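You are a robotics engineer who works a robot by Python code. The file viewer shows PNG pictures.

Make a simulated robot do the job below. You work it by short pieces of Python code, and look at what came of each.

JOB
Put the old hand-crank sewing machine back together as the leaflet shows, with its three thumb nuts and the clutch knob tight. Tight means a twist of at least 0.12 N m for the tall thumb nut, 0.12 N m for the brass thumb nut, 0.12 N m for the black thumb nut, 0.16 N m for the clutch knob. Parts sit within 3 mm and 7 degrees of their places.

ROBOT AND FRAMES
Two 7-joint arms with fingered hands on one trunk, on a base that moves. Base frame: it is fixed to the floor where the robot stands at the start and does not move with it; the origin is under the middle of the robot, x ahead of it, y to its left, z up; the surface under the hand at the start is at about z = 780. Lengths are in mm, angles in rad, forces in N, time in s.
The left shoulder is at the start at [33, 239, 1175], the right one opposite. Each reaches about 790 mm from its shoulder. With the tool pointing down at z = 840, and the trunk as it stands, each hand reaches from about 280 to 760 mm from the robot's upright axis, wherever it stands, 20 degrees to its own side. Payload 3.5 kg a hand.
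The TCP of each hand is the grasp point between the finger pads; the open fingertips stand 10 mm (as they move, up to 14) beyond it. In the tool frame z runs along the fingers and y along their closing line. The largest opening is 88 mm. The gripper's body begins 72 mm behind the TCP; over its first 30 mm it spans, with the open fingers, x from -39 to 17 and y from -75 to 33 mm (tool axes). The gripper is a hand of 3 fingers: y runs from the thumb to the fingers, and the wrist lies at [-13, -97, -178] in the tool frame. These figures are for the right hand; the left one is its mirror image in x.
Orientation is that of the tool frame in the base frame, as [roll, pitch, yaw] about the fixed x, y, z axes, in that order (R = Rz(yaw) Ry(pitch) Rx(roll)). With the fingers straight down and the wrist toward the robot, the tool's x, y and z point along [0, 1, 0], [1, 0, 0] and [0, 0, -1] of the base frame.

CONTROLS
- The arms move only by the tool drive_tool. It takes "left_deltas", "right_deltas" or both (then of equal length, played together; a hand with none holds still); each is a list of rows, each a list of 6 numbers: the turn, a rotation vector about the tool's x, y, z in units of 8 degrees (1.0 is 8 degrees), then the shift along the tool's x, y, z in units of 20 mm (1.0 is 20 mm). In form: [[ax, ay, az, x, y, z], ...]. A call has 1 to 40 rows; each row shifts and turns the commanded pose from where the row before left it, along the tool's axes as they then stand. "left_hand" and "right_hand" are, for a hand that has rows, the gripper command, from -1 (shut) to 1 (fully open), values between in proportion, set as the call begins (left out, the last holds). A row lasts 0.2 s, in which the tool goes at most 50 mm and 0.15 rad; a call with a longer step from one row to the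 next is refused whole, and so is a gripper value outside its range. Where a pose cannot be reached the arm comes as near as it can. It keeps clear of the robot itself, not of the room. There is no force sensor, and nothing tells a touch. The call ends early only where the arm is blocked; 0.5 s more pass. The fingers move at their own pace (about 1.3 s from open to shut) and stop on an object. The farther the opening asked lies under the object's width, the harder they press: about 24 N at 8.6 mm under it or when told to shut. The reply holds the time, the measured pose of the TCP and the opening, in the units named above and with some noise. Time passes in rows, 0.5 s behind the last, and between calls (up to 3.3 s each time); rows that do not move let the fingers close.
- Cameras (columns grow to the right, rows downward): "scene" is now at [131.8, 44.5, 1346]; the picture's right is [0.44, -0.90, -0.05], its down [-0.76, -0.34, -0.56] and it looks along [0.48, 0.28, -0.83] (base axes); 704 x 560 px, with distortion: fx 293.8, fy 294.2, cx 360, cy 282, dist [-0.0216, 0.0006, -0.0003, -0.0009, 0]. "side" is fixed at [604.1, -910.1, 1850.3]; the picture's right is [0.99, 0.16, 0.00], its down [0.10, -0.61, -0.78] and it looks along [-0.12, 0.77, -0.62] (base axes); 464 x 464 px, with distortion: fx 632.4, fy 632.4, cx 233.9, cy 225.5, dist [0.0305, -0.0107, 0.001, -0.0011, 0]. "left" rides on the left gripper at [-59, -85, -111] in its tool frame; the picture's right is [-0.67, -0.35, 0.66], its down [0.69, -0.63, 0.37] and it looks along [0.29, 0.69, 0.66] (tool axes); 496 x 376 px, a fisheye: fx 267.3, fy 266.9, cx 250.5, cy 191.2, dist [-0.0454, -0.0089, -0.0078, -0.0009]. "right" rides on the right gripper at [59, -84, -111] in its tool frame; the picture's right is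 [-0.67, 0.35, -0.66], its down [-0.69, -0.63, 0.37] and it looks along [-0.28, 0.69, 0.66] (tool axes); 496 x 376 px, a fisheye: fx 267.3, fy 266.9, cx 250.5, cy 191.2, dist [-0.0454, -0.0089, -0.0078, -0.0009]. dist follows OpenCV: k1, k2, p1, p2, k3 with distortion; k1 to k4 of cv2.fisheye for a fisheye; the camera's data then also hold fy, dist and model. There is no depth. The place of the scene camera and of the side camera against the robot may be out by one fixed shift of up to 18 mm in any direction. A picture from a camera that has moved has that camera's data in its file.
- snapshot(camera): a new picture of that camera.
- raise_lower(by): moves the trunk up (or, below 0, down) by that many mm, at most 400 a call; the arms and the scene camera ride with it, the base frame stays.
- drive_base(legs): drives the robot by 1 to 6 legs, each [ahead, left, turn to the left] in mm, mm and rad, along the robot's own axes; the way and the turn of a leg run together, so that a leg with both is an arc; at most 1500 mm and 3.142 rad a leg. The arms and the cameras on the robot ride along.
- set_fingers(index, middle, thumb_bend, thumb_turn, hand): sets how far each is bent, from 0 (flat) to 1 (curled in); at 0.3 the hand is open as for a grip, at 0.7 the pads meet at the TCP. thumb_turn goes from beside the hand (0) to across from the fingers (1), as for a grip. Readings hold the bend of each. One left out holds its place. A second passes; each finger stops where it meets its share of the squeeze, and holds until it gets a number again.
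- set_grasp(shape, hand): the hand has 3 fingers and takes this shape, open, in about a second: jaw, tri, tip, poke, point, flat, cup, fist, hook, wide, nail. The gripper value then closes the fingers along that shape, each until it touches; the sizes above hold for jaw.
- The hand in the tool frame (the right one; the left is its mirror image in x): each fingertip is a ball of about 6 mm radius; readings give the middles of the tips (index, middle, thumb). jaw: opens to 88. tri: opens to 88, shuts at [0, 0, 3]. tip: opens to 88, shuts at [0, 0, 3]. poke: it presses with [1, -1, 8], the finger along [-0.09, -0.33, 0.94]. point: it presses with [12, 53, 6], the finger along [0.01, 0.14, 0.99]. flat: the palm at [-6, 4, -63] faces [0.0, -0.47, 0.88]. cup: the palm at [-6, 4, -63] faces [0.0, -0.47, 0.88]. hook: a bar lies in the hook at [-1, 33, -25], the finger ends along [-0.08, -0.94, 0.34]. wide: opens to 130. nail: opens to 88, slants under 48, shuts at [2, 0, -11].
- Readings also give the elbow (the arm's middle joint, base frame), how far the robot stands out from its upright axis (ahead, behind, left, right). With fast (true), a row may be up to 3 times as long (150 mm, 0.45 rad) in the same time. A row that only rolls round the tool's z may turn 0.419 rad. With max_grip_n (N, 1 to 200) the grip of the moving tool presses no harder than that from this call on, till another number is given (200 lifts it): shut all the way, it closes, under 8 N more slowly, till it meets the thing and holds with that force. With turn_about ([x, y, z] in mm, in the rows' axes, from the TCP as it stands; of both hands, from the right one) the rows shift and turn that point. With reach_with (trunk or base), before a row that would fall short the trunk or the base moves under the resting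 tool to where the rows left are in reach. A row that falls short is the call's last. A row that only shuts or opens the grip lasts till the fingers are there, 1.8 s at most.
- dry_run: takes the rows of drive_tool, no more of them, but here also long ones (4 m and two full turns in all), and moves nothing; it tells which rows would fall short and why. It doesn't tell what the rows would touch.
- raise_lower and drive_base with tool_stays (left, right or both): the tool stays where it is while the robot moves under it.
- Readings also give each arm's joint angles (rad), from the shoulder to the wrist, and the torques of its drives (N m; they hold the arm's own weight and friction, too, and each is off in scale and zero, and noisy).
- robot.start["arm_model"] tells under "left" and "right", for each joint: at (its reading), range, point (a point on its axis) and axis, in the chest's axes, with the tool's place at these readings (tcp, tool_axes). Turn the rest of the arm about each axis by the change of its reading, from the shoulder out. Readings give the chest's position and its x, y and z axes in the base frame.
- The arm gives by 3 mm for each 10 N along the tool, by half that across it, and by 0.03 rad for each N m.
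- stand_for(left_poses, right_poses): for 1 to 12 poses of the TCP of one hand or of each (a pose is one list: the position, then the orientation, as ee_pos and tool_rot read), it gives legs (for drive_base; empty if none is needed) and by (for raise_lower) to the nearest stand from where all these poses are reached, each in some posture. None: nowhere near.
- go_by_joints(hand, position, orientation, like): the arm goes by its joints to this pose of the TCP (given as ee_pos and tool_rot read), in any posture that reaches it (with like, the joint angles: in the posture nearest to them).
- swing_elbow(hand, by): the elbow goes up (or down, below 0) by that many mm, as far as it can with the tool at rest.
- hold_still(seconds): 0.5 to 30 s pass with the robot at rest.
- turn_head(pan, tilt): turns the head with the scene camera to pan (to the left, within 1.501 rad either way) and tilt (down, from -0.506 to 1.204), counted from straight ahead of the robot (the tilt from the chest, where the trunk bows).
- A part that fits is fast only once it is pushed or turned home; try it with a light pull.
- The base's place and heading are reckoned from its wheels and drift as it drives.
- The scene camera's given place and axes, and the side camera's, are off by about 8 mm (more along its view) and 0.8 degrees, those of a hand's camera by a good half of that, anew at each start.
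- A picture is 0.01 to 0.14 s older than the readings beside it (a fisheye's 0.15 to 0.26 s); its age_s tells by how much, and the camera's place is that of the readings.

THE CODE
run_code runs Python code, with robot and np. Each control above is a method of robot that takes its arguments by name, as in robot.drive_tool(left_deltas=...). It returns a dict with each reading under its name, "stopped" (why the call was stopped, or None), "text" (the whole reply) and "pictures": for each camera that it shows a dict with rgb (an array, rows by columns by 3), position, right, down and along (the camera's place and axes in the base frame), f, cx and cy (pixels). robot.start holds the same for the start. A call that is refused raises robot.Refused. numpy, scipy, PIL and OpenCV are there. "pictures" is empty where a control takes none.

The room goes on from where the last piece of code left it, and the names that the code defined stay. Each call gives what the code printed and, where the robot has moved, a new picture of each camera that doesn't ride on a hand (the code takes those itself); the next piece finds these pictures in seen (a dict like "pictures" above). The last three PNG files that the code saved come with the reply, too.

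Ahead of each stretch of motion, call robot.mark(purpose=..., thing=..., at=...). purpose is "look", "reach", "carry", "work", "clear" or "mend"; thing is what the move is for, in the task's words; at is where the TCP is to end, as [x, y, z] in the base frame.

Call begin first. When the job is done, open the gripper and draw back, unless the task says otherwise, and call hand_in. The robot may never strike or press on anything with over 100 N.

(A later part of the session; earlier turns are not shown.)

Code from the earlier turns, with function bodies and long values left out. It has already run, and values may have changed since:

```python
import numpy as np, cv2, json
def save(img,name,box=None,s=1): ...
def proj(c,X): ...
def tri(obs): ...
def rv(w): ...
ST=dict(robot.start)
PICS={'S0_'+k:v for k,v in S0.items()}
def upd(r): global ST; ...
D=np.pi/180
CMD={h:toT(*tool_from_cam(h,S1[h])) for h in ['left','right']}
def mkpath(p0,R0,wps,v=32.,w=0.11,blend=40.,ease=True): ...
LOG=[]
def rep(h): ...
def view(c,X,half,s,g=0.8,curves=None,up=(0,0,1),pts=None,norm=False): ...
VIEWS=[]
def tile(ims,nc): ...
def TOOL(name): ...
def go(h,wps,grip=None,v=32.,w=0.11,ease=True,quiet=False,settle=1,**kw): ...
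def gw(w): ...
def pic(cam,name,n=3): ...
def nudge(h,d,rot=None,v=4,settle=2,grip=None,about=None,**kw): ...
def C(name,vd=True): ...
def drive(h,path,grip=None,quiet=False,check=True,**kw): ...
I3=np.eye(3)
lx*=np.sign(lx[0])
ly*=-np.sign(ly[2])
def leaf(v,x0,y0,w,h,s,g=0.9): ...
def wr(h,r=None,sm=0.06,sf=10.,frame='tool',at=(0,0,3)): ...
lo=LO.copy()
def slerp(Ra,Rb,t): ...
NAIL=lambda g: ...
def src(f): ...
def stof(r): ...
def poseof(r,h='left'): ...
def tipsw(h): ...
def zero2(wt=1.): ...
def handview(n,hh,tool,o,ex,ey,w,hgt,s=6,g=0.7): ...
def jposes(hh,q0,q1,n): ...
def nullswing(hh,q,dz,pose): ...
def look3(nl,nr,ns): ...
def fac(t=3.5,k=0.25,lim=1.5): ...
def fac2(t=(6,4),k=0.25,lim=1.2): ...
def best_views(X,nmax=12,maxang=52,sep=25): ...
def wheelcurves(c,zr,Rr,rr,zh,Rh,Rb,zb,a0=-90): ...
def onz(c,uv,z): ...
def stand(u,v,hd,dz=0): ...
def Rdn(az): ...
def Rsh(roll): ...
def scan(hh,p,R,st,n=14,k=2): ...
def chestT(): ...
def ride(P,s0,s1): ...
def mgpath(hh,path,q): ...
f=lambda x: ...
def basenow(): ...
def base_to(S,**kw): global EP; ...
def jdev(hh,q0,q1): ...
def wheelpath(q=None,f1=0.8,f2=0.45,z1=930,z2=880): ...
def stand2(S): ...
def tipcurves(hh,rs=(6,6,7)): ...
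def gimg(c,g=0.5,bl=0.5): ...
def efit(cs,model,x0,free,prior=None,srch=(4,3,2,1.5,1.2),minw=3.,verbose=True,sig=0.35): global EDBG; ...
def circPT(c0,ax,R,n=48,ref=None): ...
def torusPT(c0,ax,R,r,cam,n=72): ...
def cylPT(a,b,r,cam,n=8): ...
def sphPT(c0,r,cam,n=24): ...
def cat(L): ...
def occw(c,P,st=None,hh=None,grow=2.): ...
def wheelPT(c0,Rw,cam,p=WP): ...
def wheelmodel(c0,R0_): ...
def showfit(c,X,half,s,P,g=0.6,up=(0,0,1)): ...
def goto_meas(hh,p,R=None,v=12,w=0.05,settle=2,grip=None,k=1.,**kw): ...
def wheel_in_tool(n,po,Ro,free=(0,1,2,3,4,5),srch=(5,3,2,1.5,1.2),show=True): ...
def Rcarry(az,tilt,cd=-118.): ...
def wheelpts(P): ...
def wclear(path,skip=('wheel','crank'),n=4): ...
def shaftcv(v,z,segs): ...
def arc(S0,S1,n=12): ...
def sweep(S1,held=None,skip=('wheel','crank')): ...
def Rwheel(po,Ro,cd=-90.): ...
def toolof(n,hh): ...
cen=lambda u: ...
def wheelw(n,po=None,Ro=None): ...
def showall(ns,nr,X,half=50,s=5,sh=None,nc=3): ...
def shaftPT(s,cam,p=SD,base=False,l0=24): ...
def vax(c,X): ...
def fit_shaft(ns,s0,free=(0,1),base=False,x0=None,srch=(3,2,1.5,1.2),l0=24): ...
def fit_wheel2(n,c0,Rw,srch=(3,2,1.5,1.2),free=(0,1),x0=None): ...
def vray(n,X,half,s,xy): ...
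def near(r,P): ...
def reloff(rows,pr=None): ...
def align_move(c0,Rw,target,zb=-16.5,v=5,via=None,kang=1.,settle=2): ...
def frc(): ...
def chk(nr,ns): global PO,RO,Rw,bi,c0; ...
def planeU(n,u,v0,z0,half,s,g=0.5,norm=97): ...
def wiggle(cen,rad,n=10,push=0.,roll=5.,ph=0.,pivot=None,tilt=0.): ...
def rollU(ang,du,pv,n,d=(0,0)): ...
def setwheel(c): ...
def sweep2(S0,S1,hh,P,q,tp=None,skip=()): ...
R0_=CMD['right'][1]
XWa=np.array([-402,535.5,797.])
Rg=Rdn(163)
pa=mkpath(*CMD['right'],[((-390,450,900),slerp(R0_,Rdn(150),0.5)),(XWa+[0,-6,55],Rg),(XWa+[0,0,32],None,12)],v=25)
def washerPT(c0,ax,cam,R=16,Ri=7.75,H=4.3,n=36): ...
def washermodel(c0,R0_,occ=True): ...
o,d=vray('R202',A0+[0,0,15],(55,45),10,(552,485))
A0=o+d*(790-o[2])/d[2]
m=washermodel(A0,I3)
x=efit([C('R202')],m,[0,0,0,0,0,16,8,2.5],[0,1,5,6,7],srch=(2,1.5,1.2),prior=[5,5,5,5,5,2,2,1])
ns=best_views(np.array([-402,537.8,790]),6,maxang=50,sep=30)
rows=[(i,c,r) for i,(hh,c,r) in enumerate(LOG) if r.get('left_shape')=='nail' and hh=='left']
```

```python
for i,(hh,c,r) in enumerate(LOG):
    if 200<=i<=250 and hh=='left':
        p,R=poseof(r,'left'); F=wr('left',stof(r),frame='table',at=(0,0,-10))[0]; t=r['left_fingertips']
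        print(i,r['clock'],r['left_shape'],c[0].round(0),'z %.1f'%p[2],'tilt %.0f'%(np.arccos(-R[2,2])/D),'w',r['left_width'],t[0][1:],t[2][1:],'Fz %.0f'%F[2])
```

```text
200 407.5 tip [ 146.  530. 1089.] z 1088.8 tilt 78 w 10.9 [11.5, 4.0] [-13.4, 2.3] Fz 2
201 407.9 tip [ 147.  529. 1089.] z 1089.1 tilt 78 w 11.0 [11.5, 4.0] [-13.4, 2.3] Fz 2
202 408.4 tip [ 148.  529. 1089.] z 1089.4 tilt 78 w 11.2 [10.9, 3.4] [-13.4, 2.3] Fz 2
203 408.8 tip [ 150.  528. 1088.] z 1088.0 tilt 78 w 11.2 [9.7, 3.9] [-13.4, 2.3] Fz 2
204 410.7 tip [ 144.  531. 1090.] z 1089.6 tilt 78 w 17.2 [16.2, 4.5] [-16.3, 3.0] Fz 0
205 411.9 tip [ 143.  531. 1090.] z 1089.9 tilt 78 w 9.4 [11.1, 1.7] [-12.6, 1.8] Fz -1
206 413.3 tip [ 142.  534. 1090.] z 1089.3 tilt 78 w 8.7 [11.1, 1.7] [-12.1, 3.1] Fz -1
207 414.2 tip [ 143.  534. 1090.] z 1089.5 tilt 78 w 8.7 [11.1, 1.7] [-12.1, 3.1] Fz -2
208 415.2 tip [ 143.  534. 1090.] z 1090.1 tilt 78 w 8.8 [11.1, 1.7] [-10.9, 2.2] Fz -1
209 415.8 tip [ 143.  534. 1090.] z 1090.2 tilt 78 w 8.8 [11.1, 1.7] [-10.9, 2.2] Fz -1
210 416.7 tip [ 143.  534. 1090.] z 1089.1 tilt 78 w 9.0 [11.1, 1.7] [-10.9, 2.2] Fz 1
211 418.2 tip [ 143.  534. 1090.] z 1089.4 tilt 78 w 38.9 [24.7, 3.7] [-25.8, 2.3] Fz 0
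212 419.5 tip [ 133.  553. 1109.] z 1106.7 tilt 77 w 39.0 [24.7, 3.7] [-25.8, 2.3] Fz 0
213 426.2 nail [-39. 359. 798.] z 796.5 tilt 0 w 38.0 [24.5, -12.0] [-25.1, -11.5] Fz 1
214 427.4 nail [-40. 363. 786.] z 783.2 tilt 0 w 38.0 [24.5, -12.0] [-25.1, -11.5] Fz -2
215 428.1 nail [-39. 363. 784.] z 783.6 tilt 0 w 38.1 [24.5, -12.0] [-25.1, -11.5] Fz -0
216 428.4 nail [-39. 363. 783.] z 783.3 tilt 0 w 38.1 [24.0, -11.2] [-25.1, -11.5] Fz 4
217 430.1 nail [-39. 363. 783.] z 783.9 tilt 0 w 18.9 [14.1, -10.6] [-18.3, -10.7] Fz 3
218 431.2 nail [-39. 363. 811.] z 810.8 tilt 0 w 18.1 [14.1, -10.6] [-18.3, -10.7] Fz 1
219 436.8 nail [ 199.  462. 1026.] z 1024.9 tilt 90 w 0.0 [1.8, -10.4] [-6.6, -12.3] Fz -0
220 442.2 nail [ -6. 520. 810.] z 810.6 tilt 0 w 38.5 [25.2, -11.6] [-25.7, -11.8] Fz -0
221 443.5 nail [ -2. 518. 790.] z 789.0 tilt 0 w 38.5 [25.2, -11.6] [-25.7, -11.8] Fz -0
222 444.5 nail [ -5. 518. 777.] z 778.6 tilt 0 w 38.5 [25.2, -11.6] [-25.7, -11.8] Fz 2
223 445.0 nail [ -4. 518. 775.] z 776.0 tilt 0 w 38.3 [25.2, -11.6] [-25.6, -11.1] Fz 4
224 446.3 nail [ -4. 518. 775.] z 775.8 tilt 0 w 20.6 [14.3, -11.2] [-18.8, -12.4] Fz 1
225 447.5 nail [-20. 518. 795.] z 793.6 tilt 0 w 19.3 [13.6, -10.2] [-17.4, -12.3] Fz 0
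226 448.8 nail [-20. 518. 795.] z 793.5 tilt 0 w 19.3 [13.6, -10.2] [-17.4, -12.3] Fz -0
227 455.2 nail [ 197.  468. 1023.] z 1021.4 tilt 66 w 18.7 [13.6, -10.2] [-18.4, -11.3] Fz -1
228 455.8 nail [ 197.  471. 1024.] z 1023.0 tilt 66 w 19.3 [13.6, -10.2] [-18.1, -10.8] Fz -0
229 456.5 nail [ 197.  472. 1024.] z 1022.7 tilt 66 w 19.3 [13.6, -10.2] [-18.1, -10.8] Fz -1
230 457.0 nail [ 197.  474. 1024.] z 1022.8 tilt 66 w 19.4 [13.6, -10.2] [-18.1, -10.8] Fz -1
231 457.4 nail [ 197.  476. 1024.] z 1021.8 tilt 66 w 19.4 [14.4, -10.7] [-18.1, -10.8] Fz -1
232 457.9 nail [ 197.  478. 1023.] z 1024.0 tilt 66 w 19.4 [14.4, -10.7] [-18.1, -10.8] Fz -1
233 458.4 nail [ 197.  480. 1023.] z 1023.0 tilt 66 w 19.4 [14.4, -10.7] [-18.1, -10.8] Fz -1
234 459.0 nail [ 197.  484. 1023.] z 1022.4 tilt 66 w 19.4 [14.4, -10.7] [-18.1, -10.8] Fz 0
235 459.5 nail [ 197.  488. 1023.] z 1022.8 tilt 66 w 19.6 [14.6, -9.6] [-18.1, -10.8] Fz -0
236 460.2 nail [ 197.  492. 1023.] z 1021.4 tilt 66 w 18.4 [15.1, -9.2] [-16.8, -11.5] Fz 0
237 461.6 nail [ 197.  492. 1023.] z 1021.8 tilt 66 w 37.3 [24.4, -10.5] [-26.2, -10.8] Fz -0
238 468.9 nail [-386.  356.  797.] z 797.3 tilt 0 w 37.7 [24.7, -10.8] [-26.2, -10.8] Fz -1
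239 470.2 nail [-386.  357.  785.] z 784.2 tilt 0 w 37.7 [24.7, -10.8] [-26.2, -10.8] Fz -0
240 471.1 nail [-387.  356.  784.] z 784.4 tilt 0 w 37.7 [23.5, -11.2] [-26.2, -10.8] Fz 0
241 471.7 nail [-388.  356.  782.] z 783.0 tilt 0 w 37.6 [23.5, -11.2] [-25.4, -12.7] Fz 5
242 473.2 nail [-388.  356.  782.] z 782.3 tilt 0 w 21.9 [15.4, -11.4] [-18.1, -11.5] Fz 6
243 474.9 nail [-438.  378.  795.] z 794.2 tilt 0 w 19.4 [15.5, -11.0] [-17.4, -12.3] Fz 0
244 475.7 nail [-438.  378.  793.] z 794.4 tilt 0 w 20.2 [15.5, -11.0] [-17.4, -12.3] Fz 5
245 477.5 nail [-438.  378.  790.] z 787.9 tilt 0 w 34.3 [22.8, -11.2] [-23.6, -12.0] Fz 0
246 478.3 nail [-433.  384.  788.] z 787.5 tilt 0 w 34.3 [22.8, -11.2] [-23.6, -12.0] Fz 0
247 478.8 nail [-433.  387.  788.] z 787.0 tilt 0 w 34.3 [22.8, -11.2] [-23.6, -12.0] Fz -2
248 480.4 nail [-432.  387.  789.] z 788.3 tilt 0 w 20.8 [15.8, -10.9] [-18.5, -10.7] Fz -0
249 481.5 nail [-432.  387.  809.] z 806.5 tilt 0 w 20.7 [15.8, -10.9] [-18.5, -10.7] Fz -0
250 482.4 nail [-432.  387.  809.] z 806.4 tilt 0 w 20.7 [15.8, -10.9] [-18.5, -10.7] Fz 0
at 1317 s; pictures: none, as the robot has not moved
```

```python
c=C('S77'); print([onz(c,uv,796) for uv in((385,302),(421,298),(461,297),(481,371))])
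A0=A0+x[:3]; WS=[15.85,8.2,2.55]
upd(robot.set_grasp(shape='nail',hand='right')); print(ST['right_fingertips'],ST['right_width'])
Rg=Rdn(163); pg=np.r_[A0[:2],0]-Rg@np.array([0.8,-0.6,0])
goto_meas('right',pg+[0,0,797],Rg,v=6,grip=gw(42),settle=2); print(ST['right_fingertips'],ST['right_width']); zero2(1.)
pic('right','R203',3)
m=washermodel(A0,I3); x=efit([C('R203')],m,[0,0,0,0,0]+WS,[0,1],srch=(3,2,1.5,1.2)); x2=efit([C('R203'),C('R202')],m,[0,0,0,0,0]+WS,[0,1,2],srch=(3,2,1.5,1.2))
p_,R_=TOOL('R203'); print('washer in tool',((A0+x[:3]-p_)@R_).round(1))
save(view('R203',A0+[0,0,8],(50,35),10,0.6,[m(x,C('R203'),0)[0]],pts=p_+np.array(ST['right_fingertips'])@R_.T),'a.png')
```

```text
[array([-344.,  359.,  796.]), array([-292.,  418.,  796.]), array([-229.,  476.,  796.]), array([-116.,  364.,  796.])]
[[1.3, 48.3, 1.8], [-8.3, -2.8, -37.1], [0.2, -50.1, 2.6]] 78.6
right t 1321.2 pos [-403.037  538.57   799.3  ] err [ 1.785 -2.108  0.5  ] rot err deg [-0.055  0.017 -0.023] w 42.3 q [1.204, 0.255, -0.974, 0.803, 1.283, -0.906, 0.215] elb [ -44.  408. 1038.] chest z 1163.4
[[0.2, 27.1, -11.5], [-7.3, -3.1, -38.4], [-0.3, -27.5, -10.9]] 42.3
fit [ 1.42 -0.43  0.    0.    0.   15.85  8.2   2.55] sd [0.11 0.1 ] n 45 / 48 med 0.14
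fit [ 0.11  0.41 -0.76  0.    0.   15.85  8.2   2.55] sd [0.27 0.38 0.57] n 85 / 96 med 0.30
washer in tool [-1.9  2.3 10.8]
at 1321 s; pictures: scene, side, a.png
```

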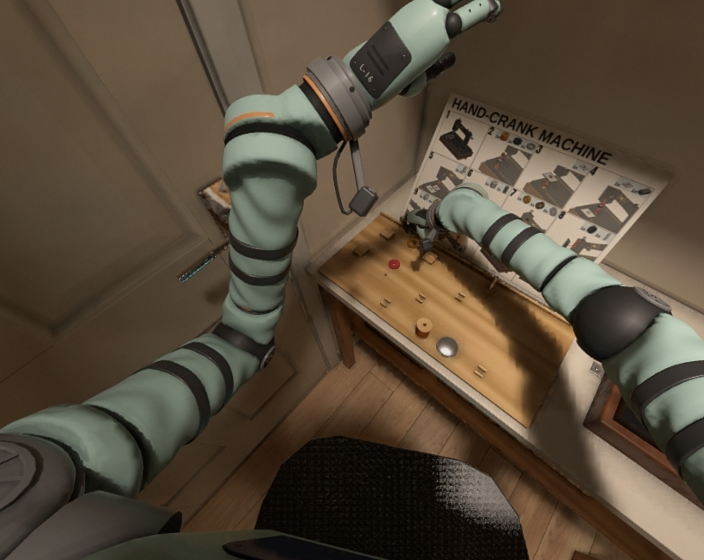

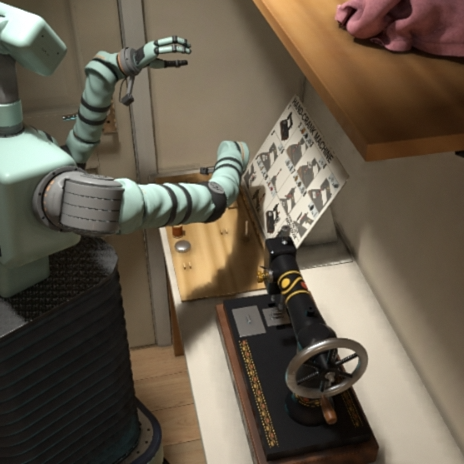

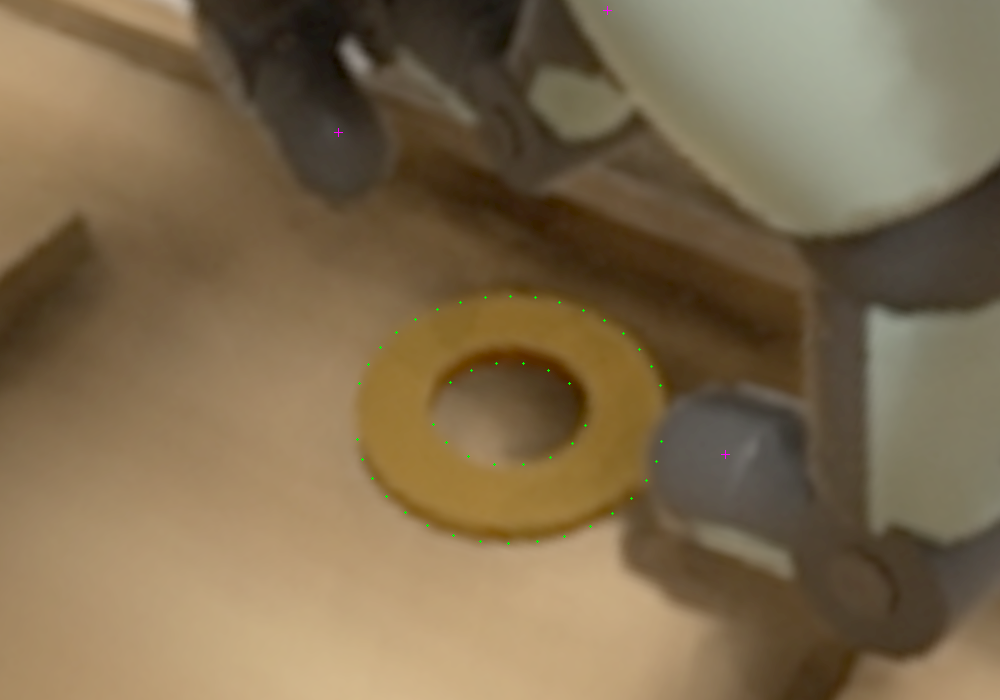

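```python
p,R=CMD['right']; A0=A0+x[:3]
go('right',[(p+R@np.array([-2.6,2.8,4]),None),(p+R@np.array([-2.6,2.8,14]),None)],v=4,settle=1)
for i in range(4):
    F=wr('right',frame='table',at=(0,0,-5))[0]; print(F)
    if F[2]>2.0: break
    nudge('right',(0,0,-1.4),settle=1)
pic('right','R204',3); p_,R_=TOOL('R204'); zt=p_[2]+11.3-7+1.3
m=washermodel(np.r_[A0[:2],zt],I3); x=efit([C('R204')],m,[0,0,0,0,0]+WS,[0,1],srch=(4,3,2,1.5,1.2))
print('washer in tool',((np.r_[A0[:2],zt]+x[:3]-p_)@R_).round(1),zt,ST['right_fingertips'])
save(view('R204',A0+[0,0,5],(50,35),10,0.6,[m(x,C('R204'),0)[0]],pts=p_+np.array(ST['right_fingertips'])@R_.T),'a.png')
```

```text
right t 1322.7 pos [-405.591  542.302  785.8  ] err [ 1.109 -1.685  1.004] rot err deg [-0.055  0.017 -0.023] w 42.3 q [1.206, 0.209, -0.963, 0.7, 1.302, -0.859, 0.127] elb [ -58.  400. 1036.] chest z 1163.4
[-0.6  0.2  0.1]
right t 1323.4 pos [-405.896  542.63   785.5  ] err [ 0.805 -1.358  2.104] rot err deg [ 0.02  -0.126 -0.023] w 42.3 q [1.21, 0.202, -0.962, 0.686, 1.306, -0.857, 0.117] elb [ -58.  399. 1035.] chest z 1163.4
[-0.9  0.5  1.7]
right t 1323.8 pos [-405.673  542.653  785.3  ] err [ 1.027 -1.334  3.304] rot err deg [-0.069 -0.219 -0.023] w 42.5 q [1.211, 0.201, -0.96, 0.681, 1.307, -0.859, 0.113] elb [ -57.  399. 1035.] chest z 1164.2
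[-0.3  0.   3.6]
fit [ 0.49  0.46  0.    0.    0.   15.85  8.2   2.55] sd [0.11 0.1 ] n 43 / 48 med 0.25
washer in tool [ 2.5 -1.7 -5.6] 790.9843711431388 [[0.2, 27.1, -11.5], [-7.3, -3.1, -38.4], [-0.3, -27.5, -10.9]]
at 1324 s; pictures: scene, side, a.png
```

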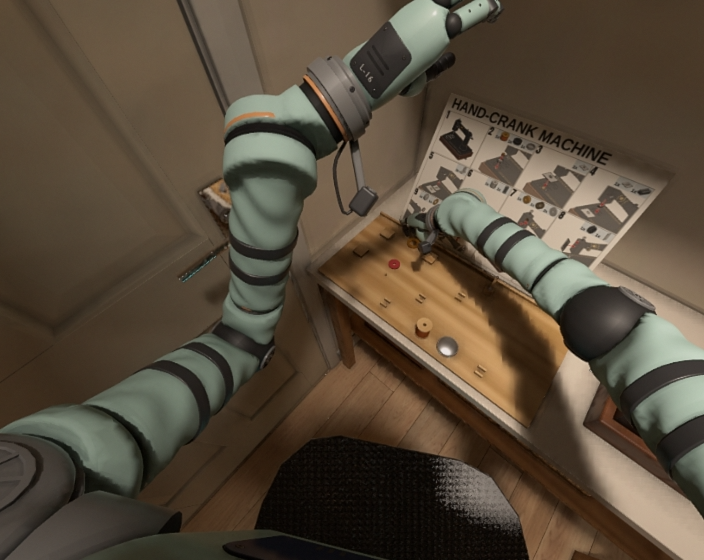

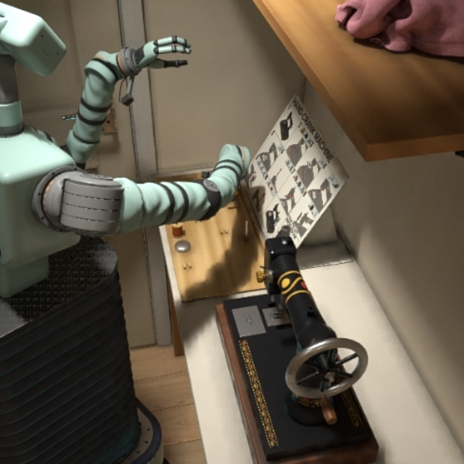

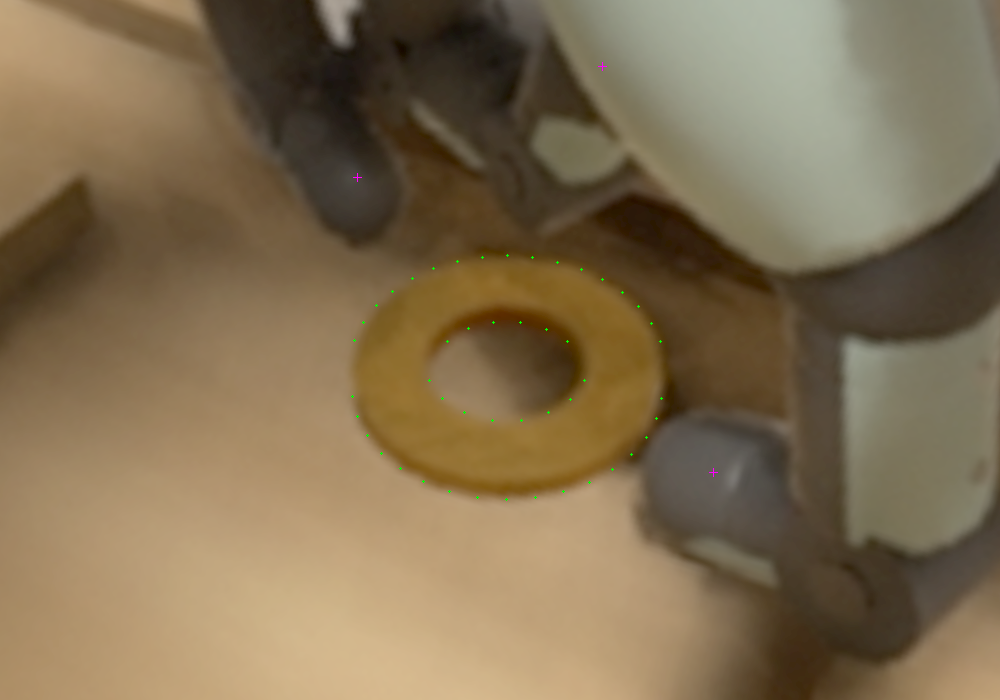

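```python
c=pic('right','R205',4)
rep('right'); print(tipsw('right'))
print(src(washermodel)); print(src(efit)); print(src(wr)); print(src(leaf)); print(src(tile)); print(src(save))
print(A0,WS)
save(view('R205',A0,45,8),'a.png')
save(leaf('L35',0,0,430,310,2.6),'b.png')
```

```text
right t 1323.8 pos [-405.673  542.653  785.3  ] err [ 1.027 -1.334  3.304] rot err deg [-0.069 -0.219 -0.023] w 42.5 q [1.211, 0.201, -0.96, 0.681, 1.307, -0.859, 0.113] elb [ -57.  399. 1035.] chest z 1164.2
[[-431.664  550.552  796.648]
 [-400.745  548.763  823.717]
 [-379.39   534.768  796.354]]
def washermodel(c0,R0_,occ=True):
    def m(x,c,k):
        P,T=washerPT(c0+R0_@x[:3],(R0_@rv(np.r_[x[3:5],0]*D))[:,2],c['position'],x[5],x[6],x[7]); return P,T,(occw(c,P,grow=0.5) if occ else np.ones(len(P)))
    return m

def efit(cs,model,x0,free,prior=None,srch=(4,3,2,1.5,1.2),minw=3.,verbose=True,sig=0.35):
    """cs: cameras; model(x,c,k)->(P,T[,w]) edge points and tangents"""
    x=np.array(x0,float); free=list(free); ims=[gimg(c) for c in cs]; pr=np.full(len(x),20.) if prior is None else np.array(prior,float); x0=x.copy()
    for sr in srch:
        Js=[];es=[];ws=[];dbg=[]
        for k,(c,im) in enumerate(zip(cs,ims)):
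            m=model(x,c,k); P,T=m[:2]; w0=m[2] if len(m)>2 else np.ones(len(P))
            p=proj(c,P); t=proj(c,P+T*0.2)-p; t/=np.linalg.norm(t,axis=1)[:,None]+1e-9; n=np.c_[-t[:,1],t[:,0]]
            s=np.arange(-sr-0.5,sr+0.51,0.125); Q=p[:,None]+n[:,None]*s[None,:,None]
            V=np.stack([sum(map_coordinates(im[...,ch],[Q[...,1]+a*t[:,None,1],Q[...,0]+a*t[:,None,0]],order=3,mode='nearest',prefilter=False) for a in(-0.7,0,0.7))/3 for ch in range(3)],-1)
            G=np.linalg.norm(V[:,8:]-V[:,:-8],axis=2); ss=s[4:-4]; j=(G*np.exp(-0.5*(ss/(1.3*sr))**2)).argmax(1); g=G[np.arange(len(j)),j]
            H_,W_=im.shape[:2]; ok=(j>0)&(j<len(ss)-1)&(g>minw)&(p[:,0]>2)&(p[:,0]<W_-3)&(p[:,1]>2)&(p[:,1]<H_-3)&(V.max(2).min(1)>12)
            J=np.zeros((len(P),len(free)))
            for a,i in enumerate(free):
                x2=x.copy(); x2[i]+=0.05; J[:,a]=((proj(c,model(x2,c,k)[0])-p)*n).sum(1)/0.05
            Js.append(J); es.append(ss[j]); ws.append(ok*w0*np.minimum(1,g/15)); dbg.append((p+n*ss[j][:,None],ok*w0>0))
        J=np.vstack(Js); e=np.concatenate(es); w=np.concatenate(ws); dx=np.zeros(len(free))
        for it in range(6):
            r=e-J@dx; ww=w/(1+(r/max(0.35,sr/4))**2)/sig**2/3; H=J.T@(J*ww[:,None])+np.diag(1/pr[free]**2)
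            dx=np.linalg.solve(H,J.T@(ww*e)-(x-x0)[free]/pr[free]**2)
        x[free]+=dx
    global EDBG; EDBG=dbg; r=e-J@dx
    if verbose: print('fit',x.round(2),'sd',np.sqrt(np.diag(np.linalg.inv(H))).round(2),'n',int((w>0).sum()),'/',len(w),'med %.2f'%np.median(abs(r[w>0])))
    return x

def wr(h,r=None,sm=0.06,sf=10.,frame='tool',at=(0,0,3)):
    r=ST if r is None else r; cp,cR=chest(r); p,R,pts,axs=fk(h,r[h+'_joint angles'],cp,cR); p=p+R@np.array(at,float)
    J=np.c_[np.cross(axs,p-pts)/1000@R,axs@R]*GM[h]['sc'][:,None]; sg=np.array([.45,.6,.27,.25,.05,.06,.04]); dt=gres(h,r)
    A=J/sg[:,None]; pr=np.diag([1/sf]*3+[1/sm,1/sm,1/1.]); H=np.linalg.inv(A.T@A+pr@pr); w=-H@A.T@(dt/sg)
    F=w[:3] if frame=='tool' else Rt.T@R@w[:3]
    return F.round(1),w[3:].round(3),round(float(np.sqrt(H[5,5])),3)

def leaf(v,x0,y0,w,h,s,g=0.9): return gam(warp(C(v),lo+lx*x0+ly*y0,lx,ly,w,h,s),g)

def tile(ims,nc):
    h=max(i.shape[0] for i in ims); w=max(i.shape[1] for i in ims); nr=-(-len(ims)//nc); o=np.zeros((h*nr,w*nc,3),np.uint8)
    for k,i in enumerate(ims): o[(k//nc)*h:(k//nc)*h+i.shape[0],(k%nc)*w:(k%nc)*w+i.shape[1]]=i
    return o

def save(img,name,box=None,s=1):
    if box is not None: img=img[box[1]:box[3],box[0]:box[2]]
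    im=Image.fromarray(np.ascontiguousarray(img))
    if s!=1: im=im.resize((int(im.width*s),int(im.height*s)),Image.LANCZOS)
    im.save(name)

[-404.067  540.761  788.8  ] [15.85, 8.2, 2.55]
at 1324 s; pictures: a.png, b.png
```

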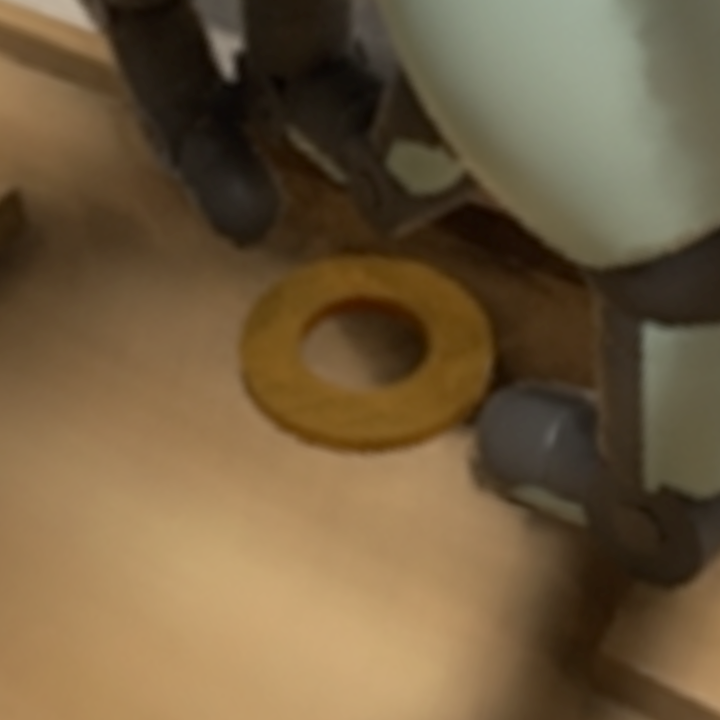

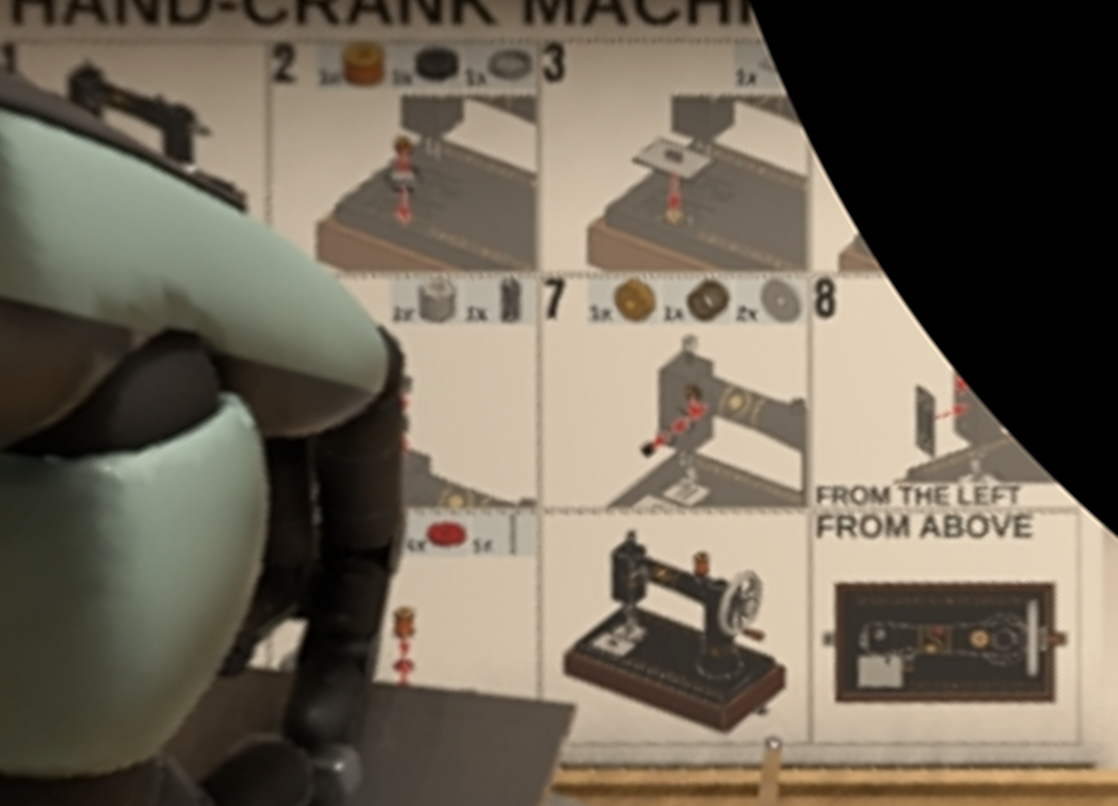

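```python
save(leaf('L2',0,140,260,170,4.2),'b.png')
p,R=toolof('R205') if True else None
print(p,R)
for z in (788.8,790.0,791.):
    c0=A0.copy(); c0[2]=z
    x=efit([C('R205')],washermodel(c0,np.eye(3)),np.r_[0,0,0,0,0,WS],[0,1])
    print(z,(c0+x[:3]),(c0+x[:3]-p)@R)
x=efit([C('R205')],washermodel(A0,np.eye(3)),np.r_[0,0,0,0,0,WS],[0,1,2]); print(A0+x[:3],(A0+x[:3]-p)@R)
print({k:v for k,v in ST.items() if 'right' in k and 'tip' in k})
```

```text
Traceback (most recent call last):
  File "code705", line 2, in <module>
    p,R=toolof('R205') if True else None
        ~~~~~~^^^^^^^^
TypeError: toolof() missing 1 required positional argument: 'hh'
at 1324 s; pictures: b.png
```

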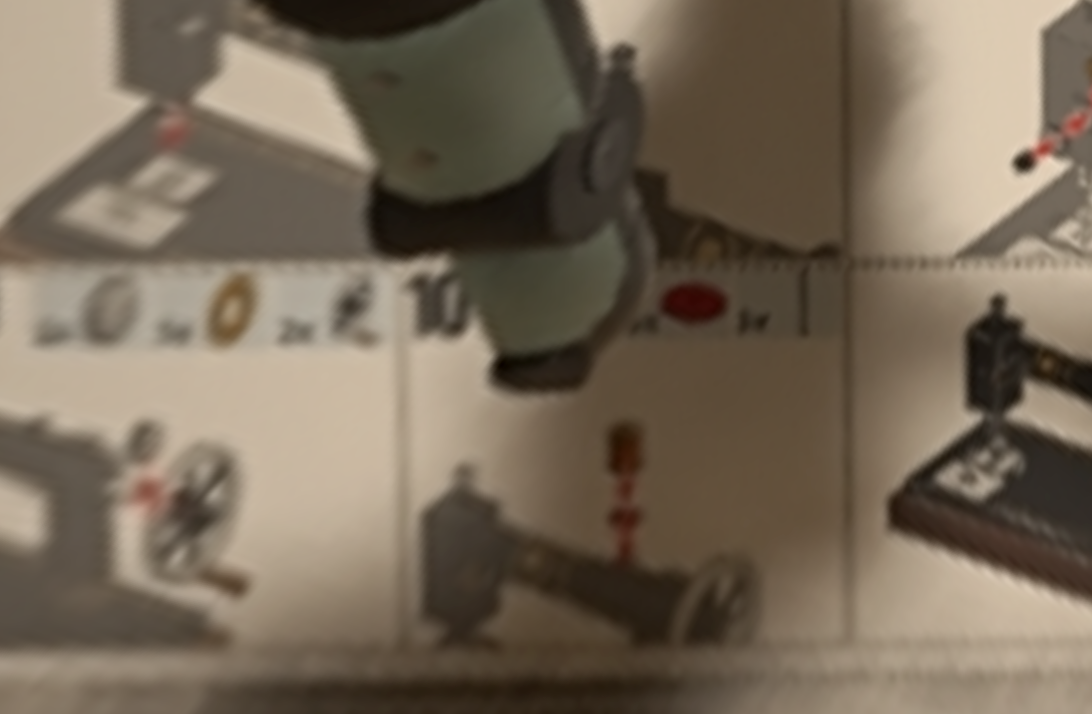

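```python
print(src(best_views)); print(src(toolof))
p,R=toolof('R205','right')
print(p,R)
for z in (788.8,790.0,791.):
    c0=A0.copy(); c0[2]=z
    x=efit([C('R205')],washermodel(c0,np.eye(3)),np.r_[0,0,0,0,0,WS],[0,1])
    print(z,(c0+x[:3]),(c0+x[:3]-p)@R)
x=efit([C('R205')],washermodel(A0,np.eye(3)),np.r_[0,0,0,0,0,WS],[0,1,2]); print(A0+x[:3],(A0+x[:3]-p)@R)
print({k:v for k,v in ST.items() if 'right' in k and 'tip' in k})
X9=lo+lx*50+ly*255
print(X9)
res=[]
for n,c in PICS.items():
    try:
        c=C(n); q=proj(c,X9[None])[0]; H_,W_=c['rgb'].shape[:2]; d=X9-c['position']
        if 10<q[0]<W_-10 and 10<q[1]<H_-10 and d@c['along']>0: res.append((np.linalg.norm(d)/c['f'],n))
    except Exception as e: pass
res.sort(); print([(round(a,2),n) for a,n in res[:40]])
```

```text
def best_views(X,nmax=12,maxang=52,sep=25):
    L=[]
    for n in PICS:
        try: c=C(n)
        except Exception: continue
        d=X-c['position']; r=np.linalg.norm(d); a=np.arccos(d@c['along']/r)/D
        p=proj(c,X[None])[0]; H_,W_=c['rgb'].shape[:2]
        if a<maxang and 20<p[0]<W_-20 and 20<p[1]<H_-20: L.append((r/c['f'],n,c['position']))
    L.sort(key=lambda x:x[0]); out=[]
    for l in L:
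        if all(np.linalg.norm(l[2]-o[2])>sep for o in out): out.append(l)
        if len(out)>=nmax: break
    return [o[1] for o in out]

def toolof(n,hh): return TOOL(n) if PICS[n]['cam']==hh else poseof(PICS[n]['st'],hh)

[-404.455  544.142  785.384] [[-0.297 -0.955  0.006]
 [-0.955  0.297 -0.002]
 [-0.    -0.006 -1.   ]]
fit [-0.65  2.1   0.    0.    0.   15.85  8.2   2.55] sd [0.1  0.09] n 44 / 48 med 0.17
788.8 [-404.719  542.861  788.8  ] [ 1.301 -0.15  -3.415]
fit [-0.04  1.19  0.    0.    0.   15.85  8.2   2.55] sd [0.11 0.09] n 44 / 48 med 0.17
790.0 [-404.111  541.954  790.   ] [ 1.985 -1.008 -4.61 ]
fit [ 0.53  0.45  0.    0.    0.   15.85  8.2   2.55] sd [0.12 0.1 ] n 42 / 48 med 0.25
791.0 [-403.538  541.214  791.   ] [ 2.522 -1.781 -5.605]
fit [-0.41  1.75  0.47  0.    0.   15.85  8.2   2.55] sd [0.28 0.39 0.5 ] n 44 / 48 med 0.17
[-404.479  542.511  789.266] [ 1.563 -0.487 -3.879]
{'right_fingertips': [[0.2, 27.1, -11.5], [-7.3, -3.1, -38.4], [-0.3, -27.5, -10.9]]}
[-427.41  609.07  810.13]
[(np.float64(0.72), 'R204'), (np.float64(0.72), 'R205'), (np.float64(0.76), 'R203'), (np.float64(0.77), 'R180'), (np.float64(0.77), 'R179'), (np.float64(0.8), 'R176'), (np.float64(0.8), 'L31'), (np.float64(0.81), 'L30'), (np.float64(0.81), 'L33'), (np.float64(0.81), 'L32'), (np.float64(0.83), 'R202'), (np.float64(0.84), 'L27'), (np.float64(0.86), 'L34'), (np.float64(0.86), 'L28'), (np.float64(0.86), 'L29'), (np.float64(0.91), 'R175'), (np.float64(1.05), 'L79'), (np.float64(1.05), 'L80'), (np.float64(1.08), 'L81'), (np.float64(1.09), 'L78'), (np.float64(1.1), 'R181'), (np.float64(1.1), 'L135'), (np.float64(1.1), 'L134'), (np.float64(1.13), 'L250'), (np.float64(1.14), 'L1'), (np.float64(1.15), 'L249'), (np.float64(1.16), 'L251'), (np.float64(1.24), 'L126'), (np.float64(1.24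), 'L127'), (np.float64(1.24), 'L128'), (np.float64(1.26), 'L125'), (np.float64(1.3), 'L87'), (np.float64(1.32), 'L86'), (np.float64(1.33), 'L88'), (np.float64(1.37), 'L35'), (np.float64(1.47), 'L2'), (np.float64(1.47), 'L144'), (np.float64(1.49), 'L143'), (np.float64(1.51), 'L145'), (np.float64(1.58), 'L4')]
at 1324 s; pictures: none, as the robot has not moved
```

```python
ims=[leaf(n,-15,190,230,125,2.4) for n in ['R205','R203','R180','R176','L31','L27','R202','L79']]
save(tile(ims,2),'a.png')
```

```text
at 1324 s; pictures: a.png
```

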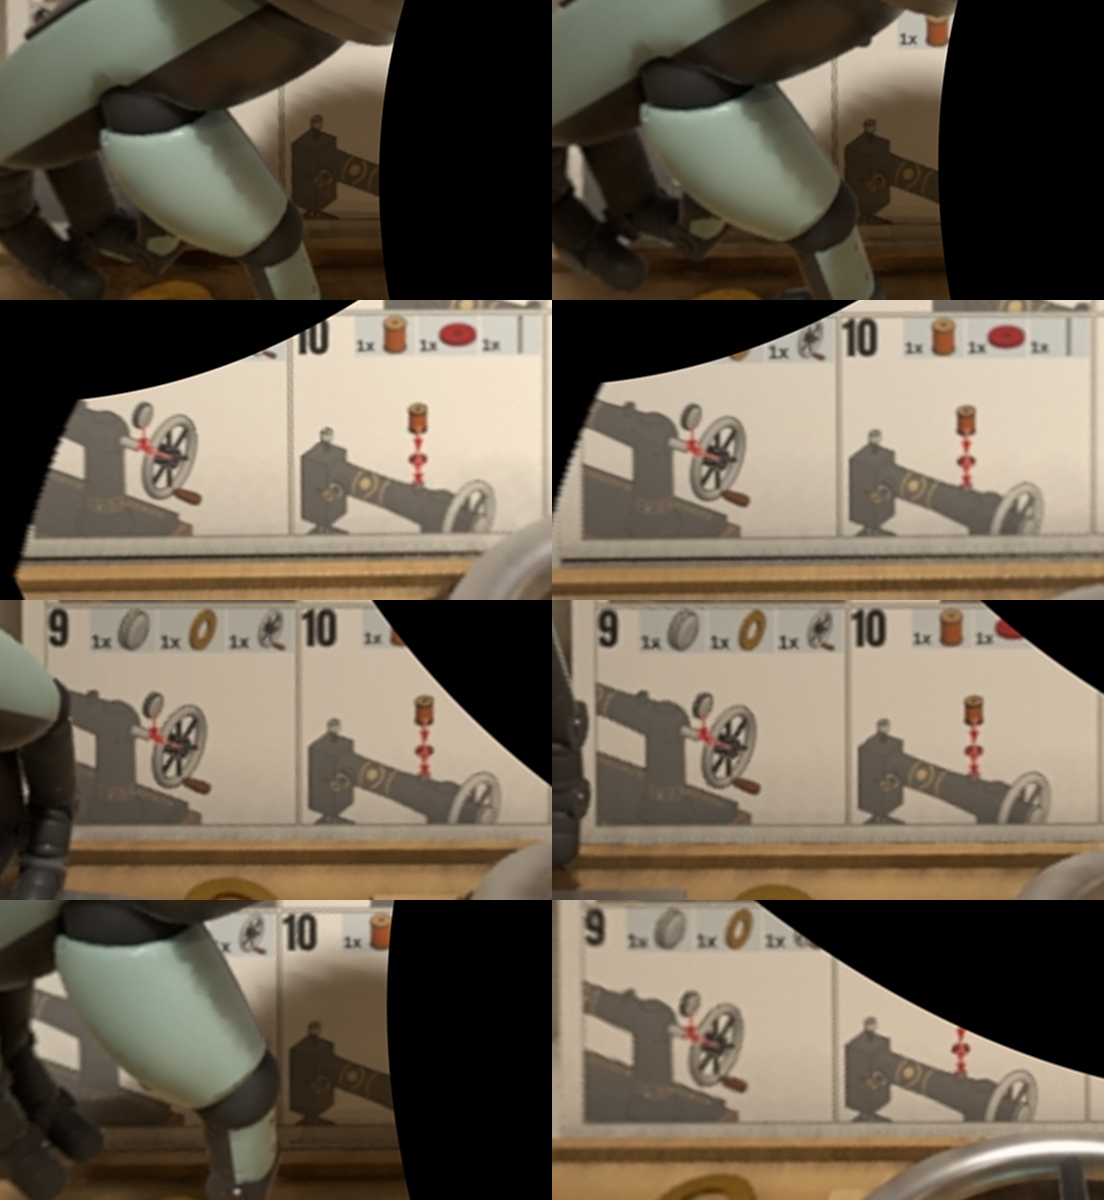

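```python
pic('scene','S78',4)
CK=np.array([-292,418,796.])
ns=best_views(CK,8); print(ns)
ims=[view(n,CK,45,4) for n in ns]
save(tile(ims,4),'a.png')
ims=[view(n,CK,120,3) for n in ['R202','R203','S78','R201']]
save(tile(ims,2),'b.png')
```

```text
['L79', 'L127', 'L87', 'L144', 'L145', 'R175', 'L35', 'L67']
at 1324 s; pictures: a.png, b.png
```

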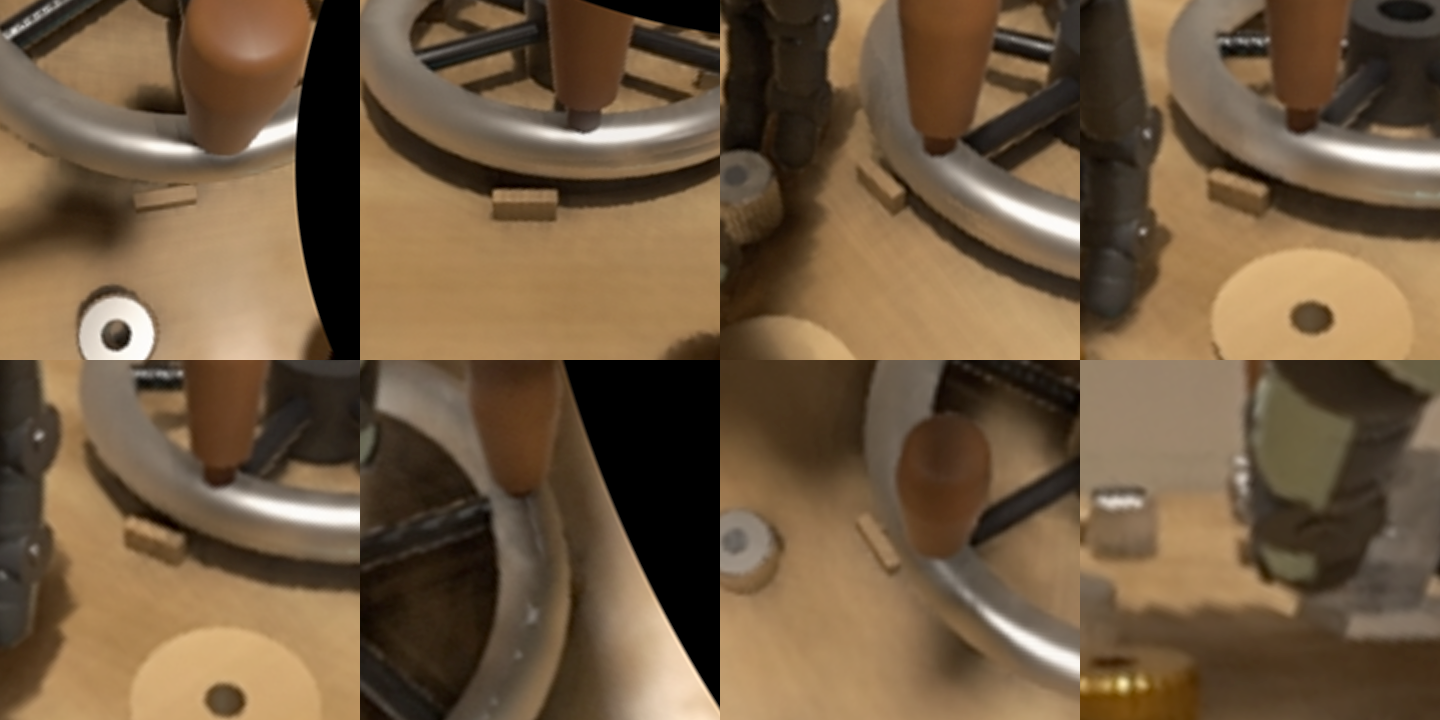

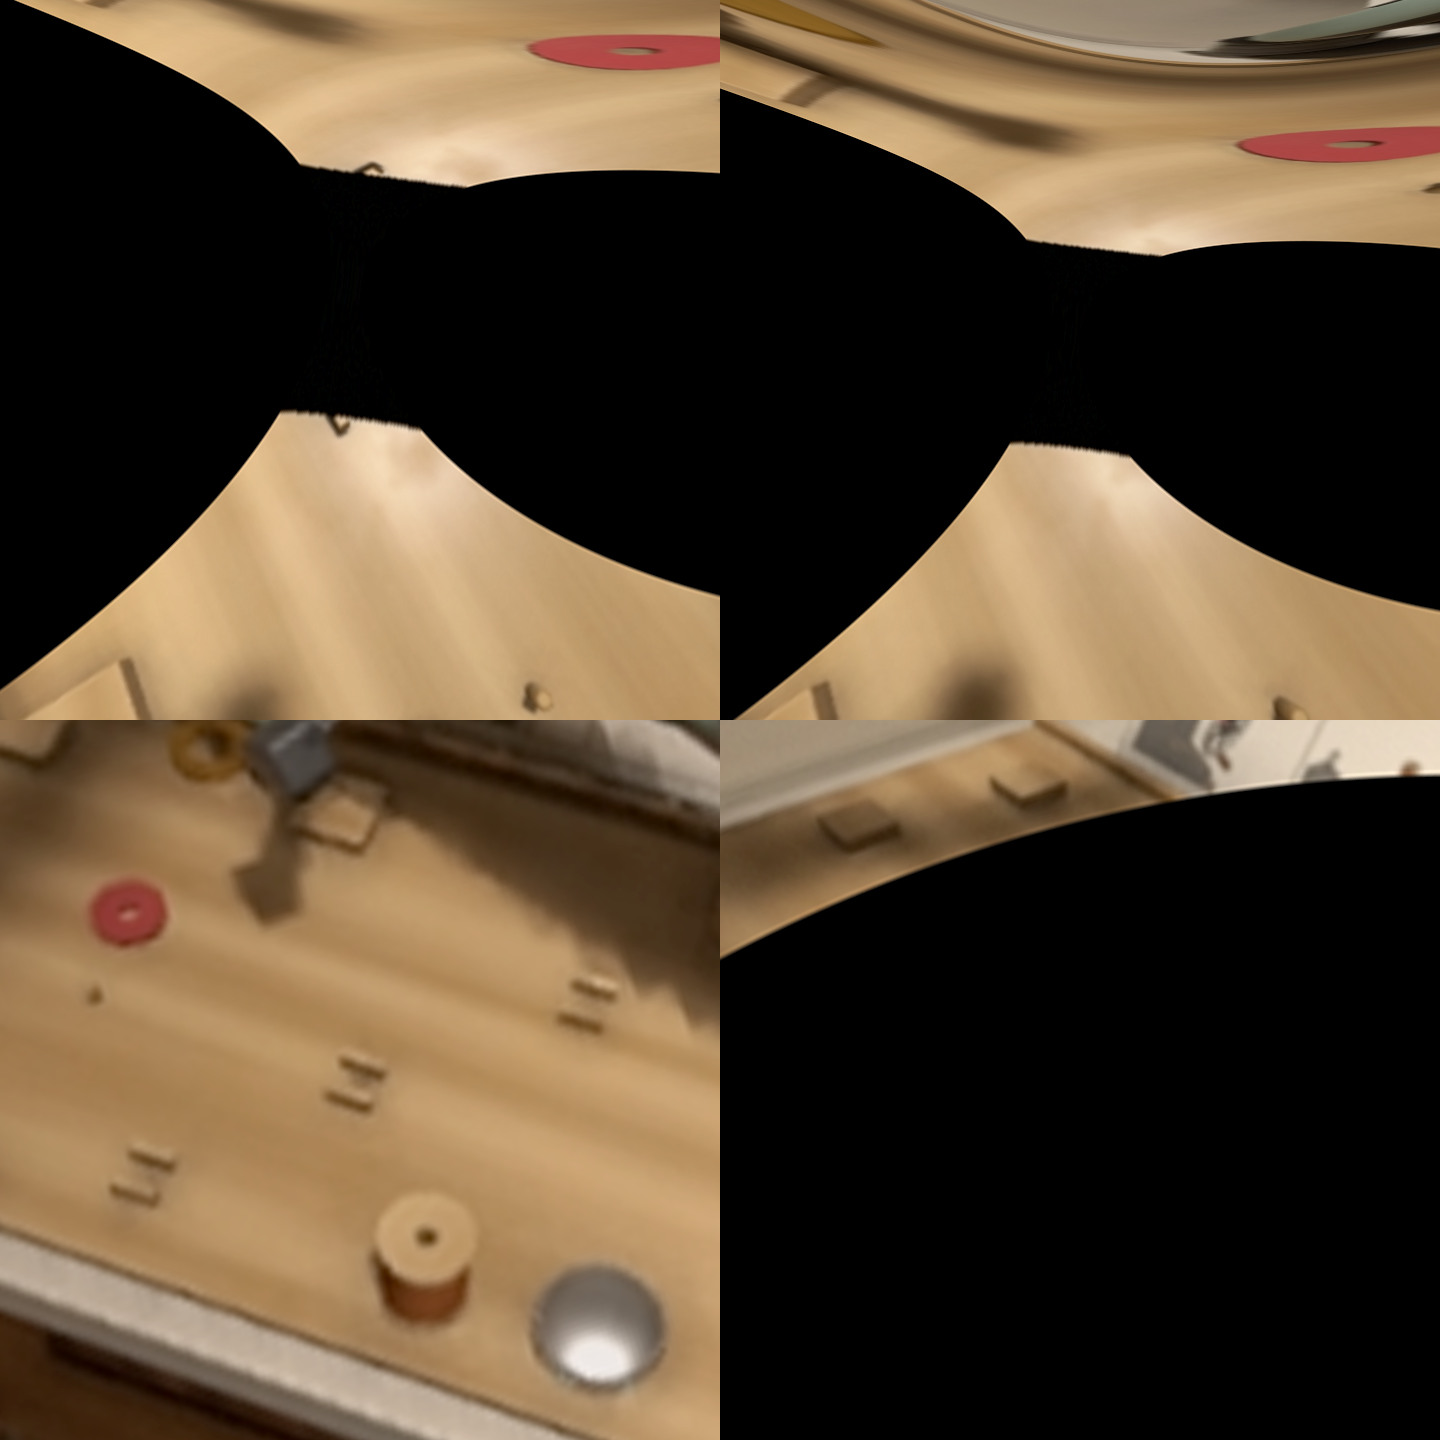

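```python
BK=np.array([-350,520,793.])
ns=best_views(BK,10); print(ns)
VIEWS.clear()
ns=['R202','R203','R201','S78','S77']+ns[:7]
ims=[view(n,BK,36,5,pts=[BK]) for n in ns]
save(tile(ims,4),'a.png'); print(ns); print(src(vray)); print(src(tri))
```

```text
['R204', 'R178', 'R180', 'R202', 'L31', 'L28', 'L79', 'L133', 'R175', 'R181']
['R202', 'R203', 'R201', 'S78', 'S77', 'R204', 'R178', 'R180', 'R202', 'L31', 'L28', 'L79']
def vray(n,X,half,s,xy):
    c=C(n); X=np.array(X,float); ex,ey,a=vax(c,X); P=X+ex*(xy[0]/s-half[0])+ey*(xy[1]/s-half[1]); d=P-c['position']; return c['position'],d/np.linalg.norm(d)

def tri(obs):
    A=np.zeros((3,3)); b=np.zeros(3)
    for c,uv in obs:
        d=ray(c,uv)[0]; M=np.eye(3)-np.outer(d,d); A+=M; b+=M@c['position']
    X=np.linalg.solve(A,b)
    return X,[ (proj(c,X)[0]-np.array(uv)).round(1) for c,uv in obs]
at 1324 s; pictures: a.png
```

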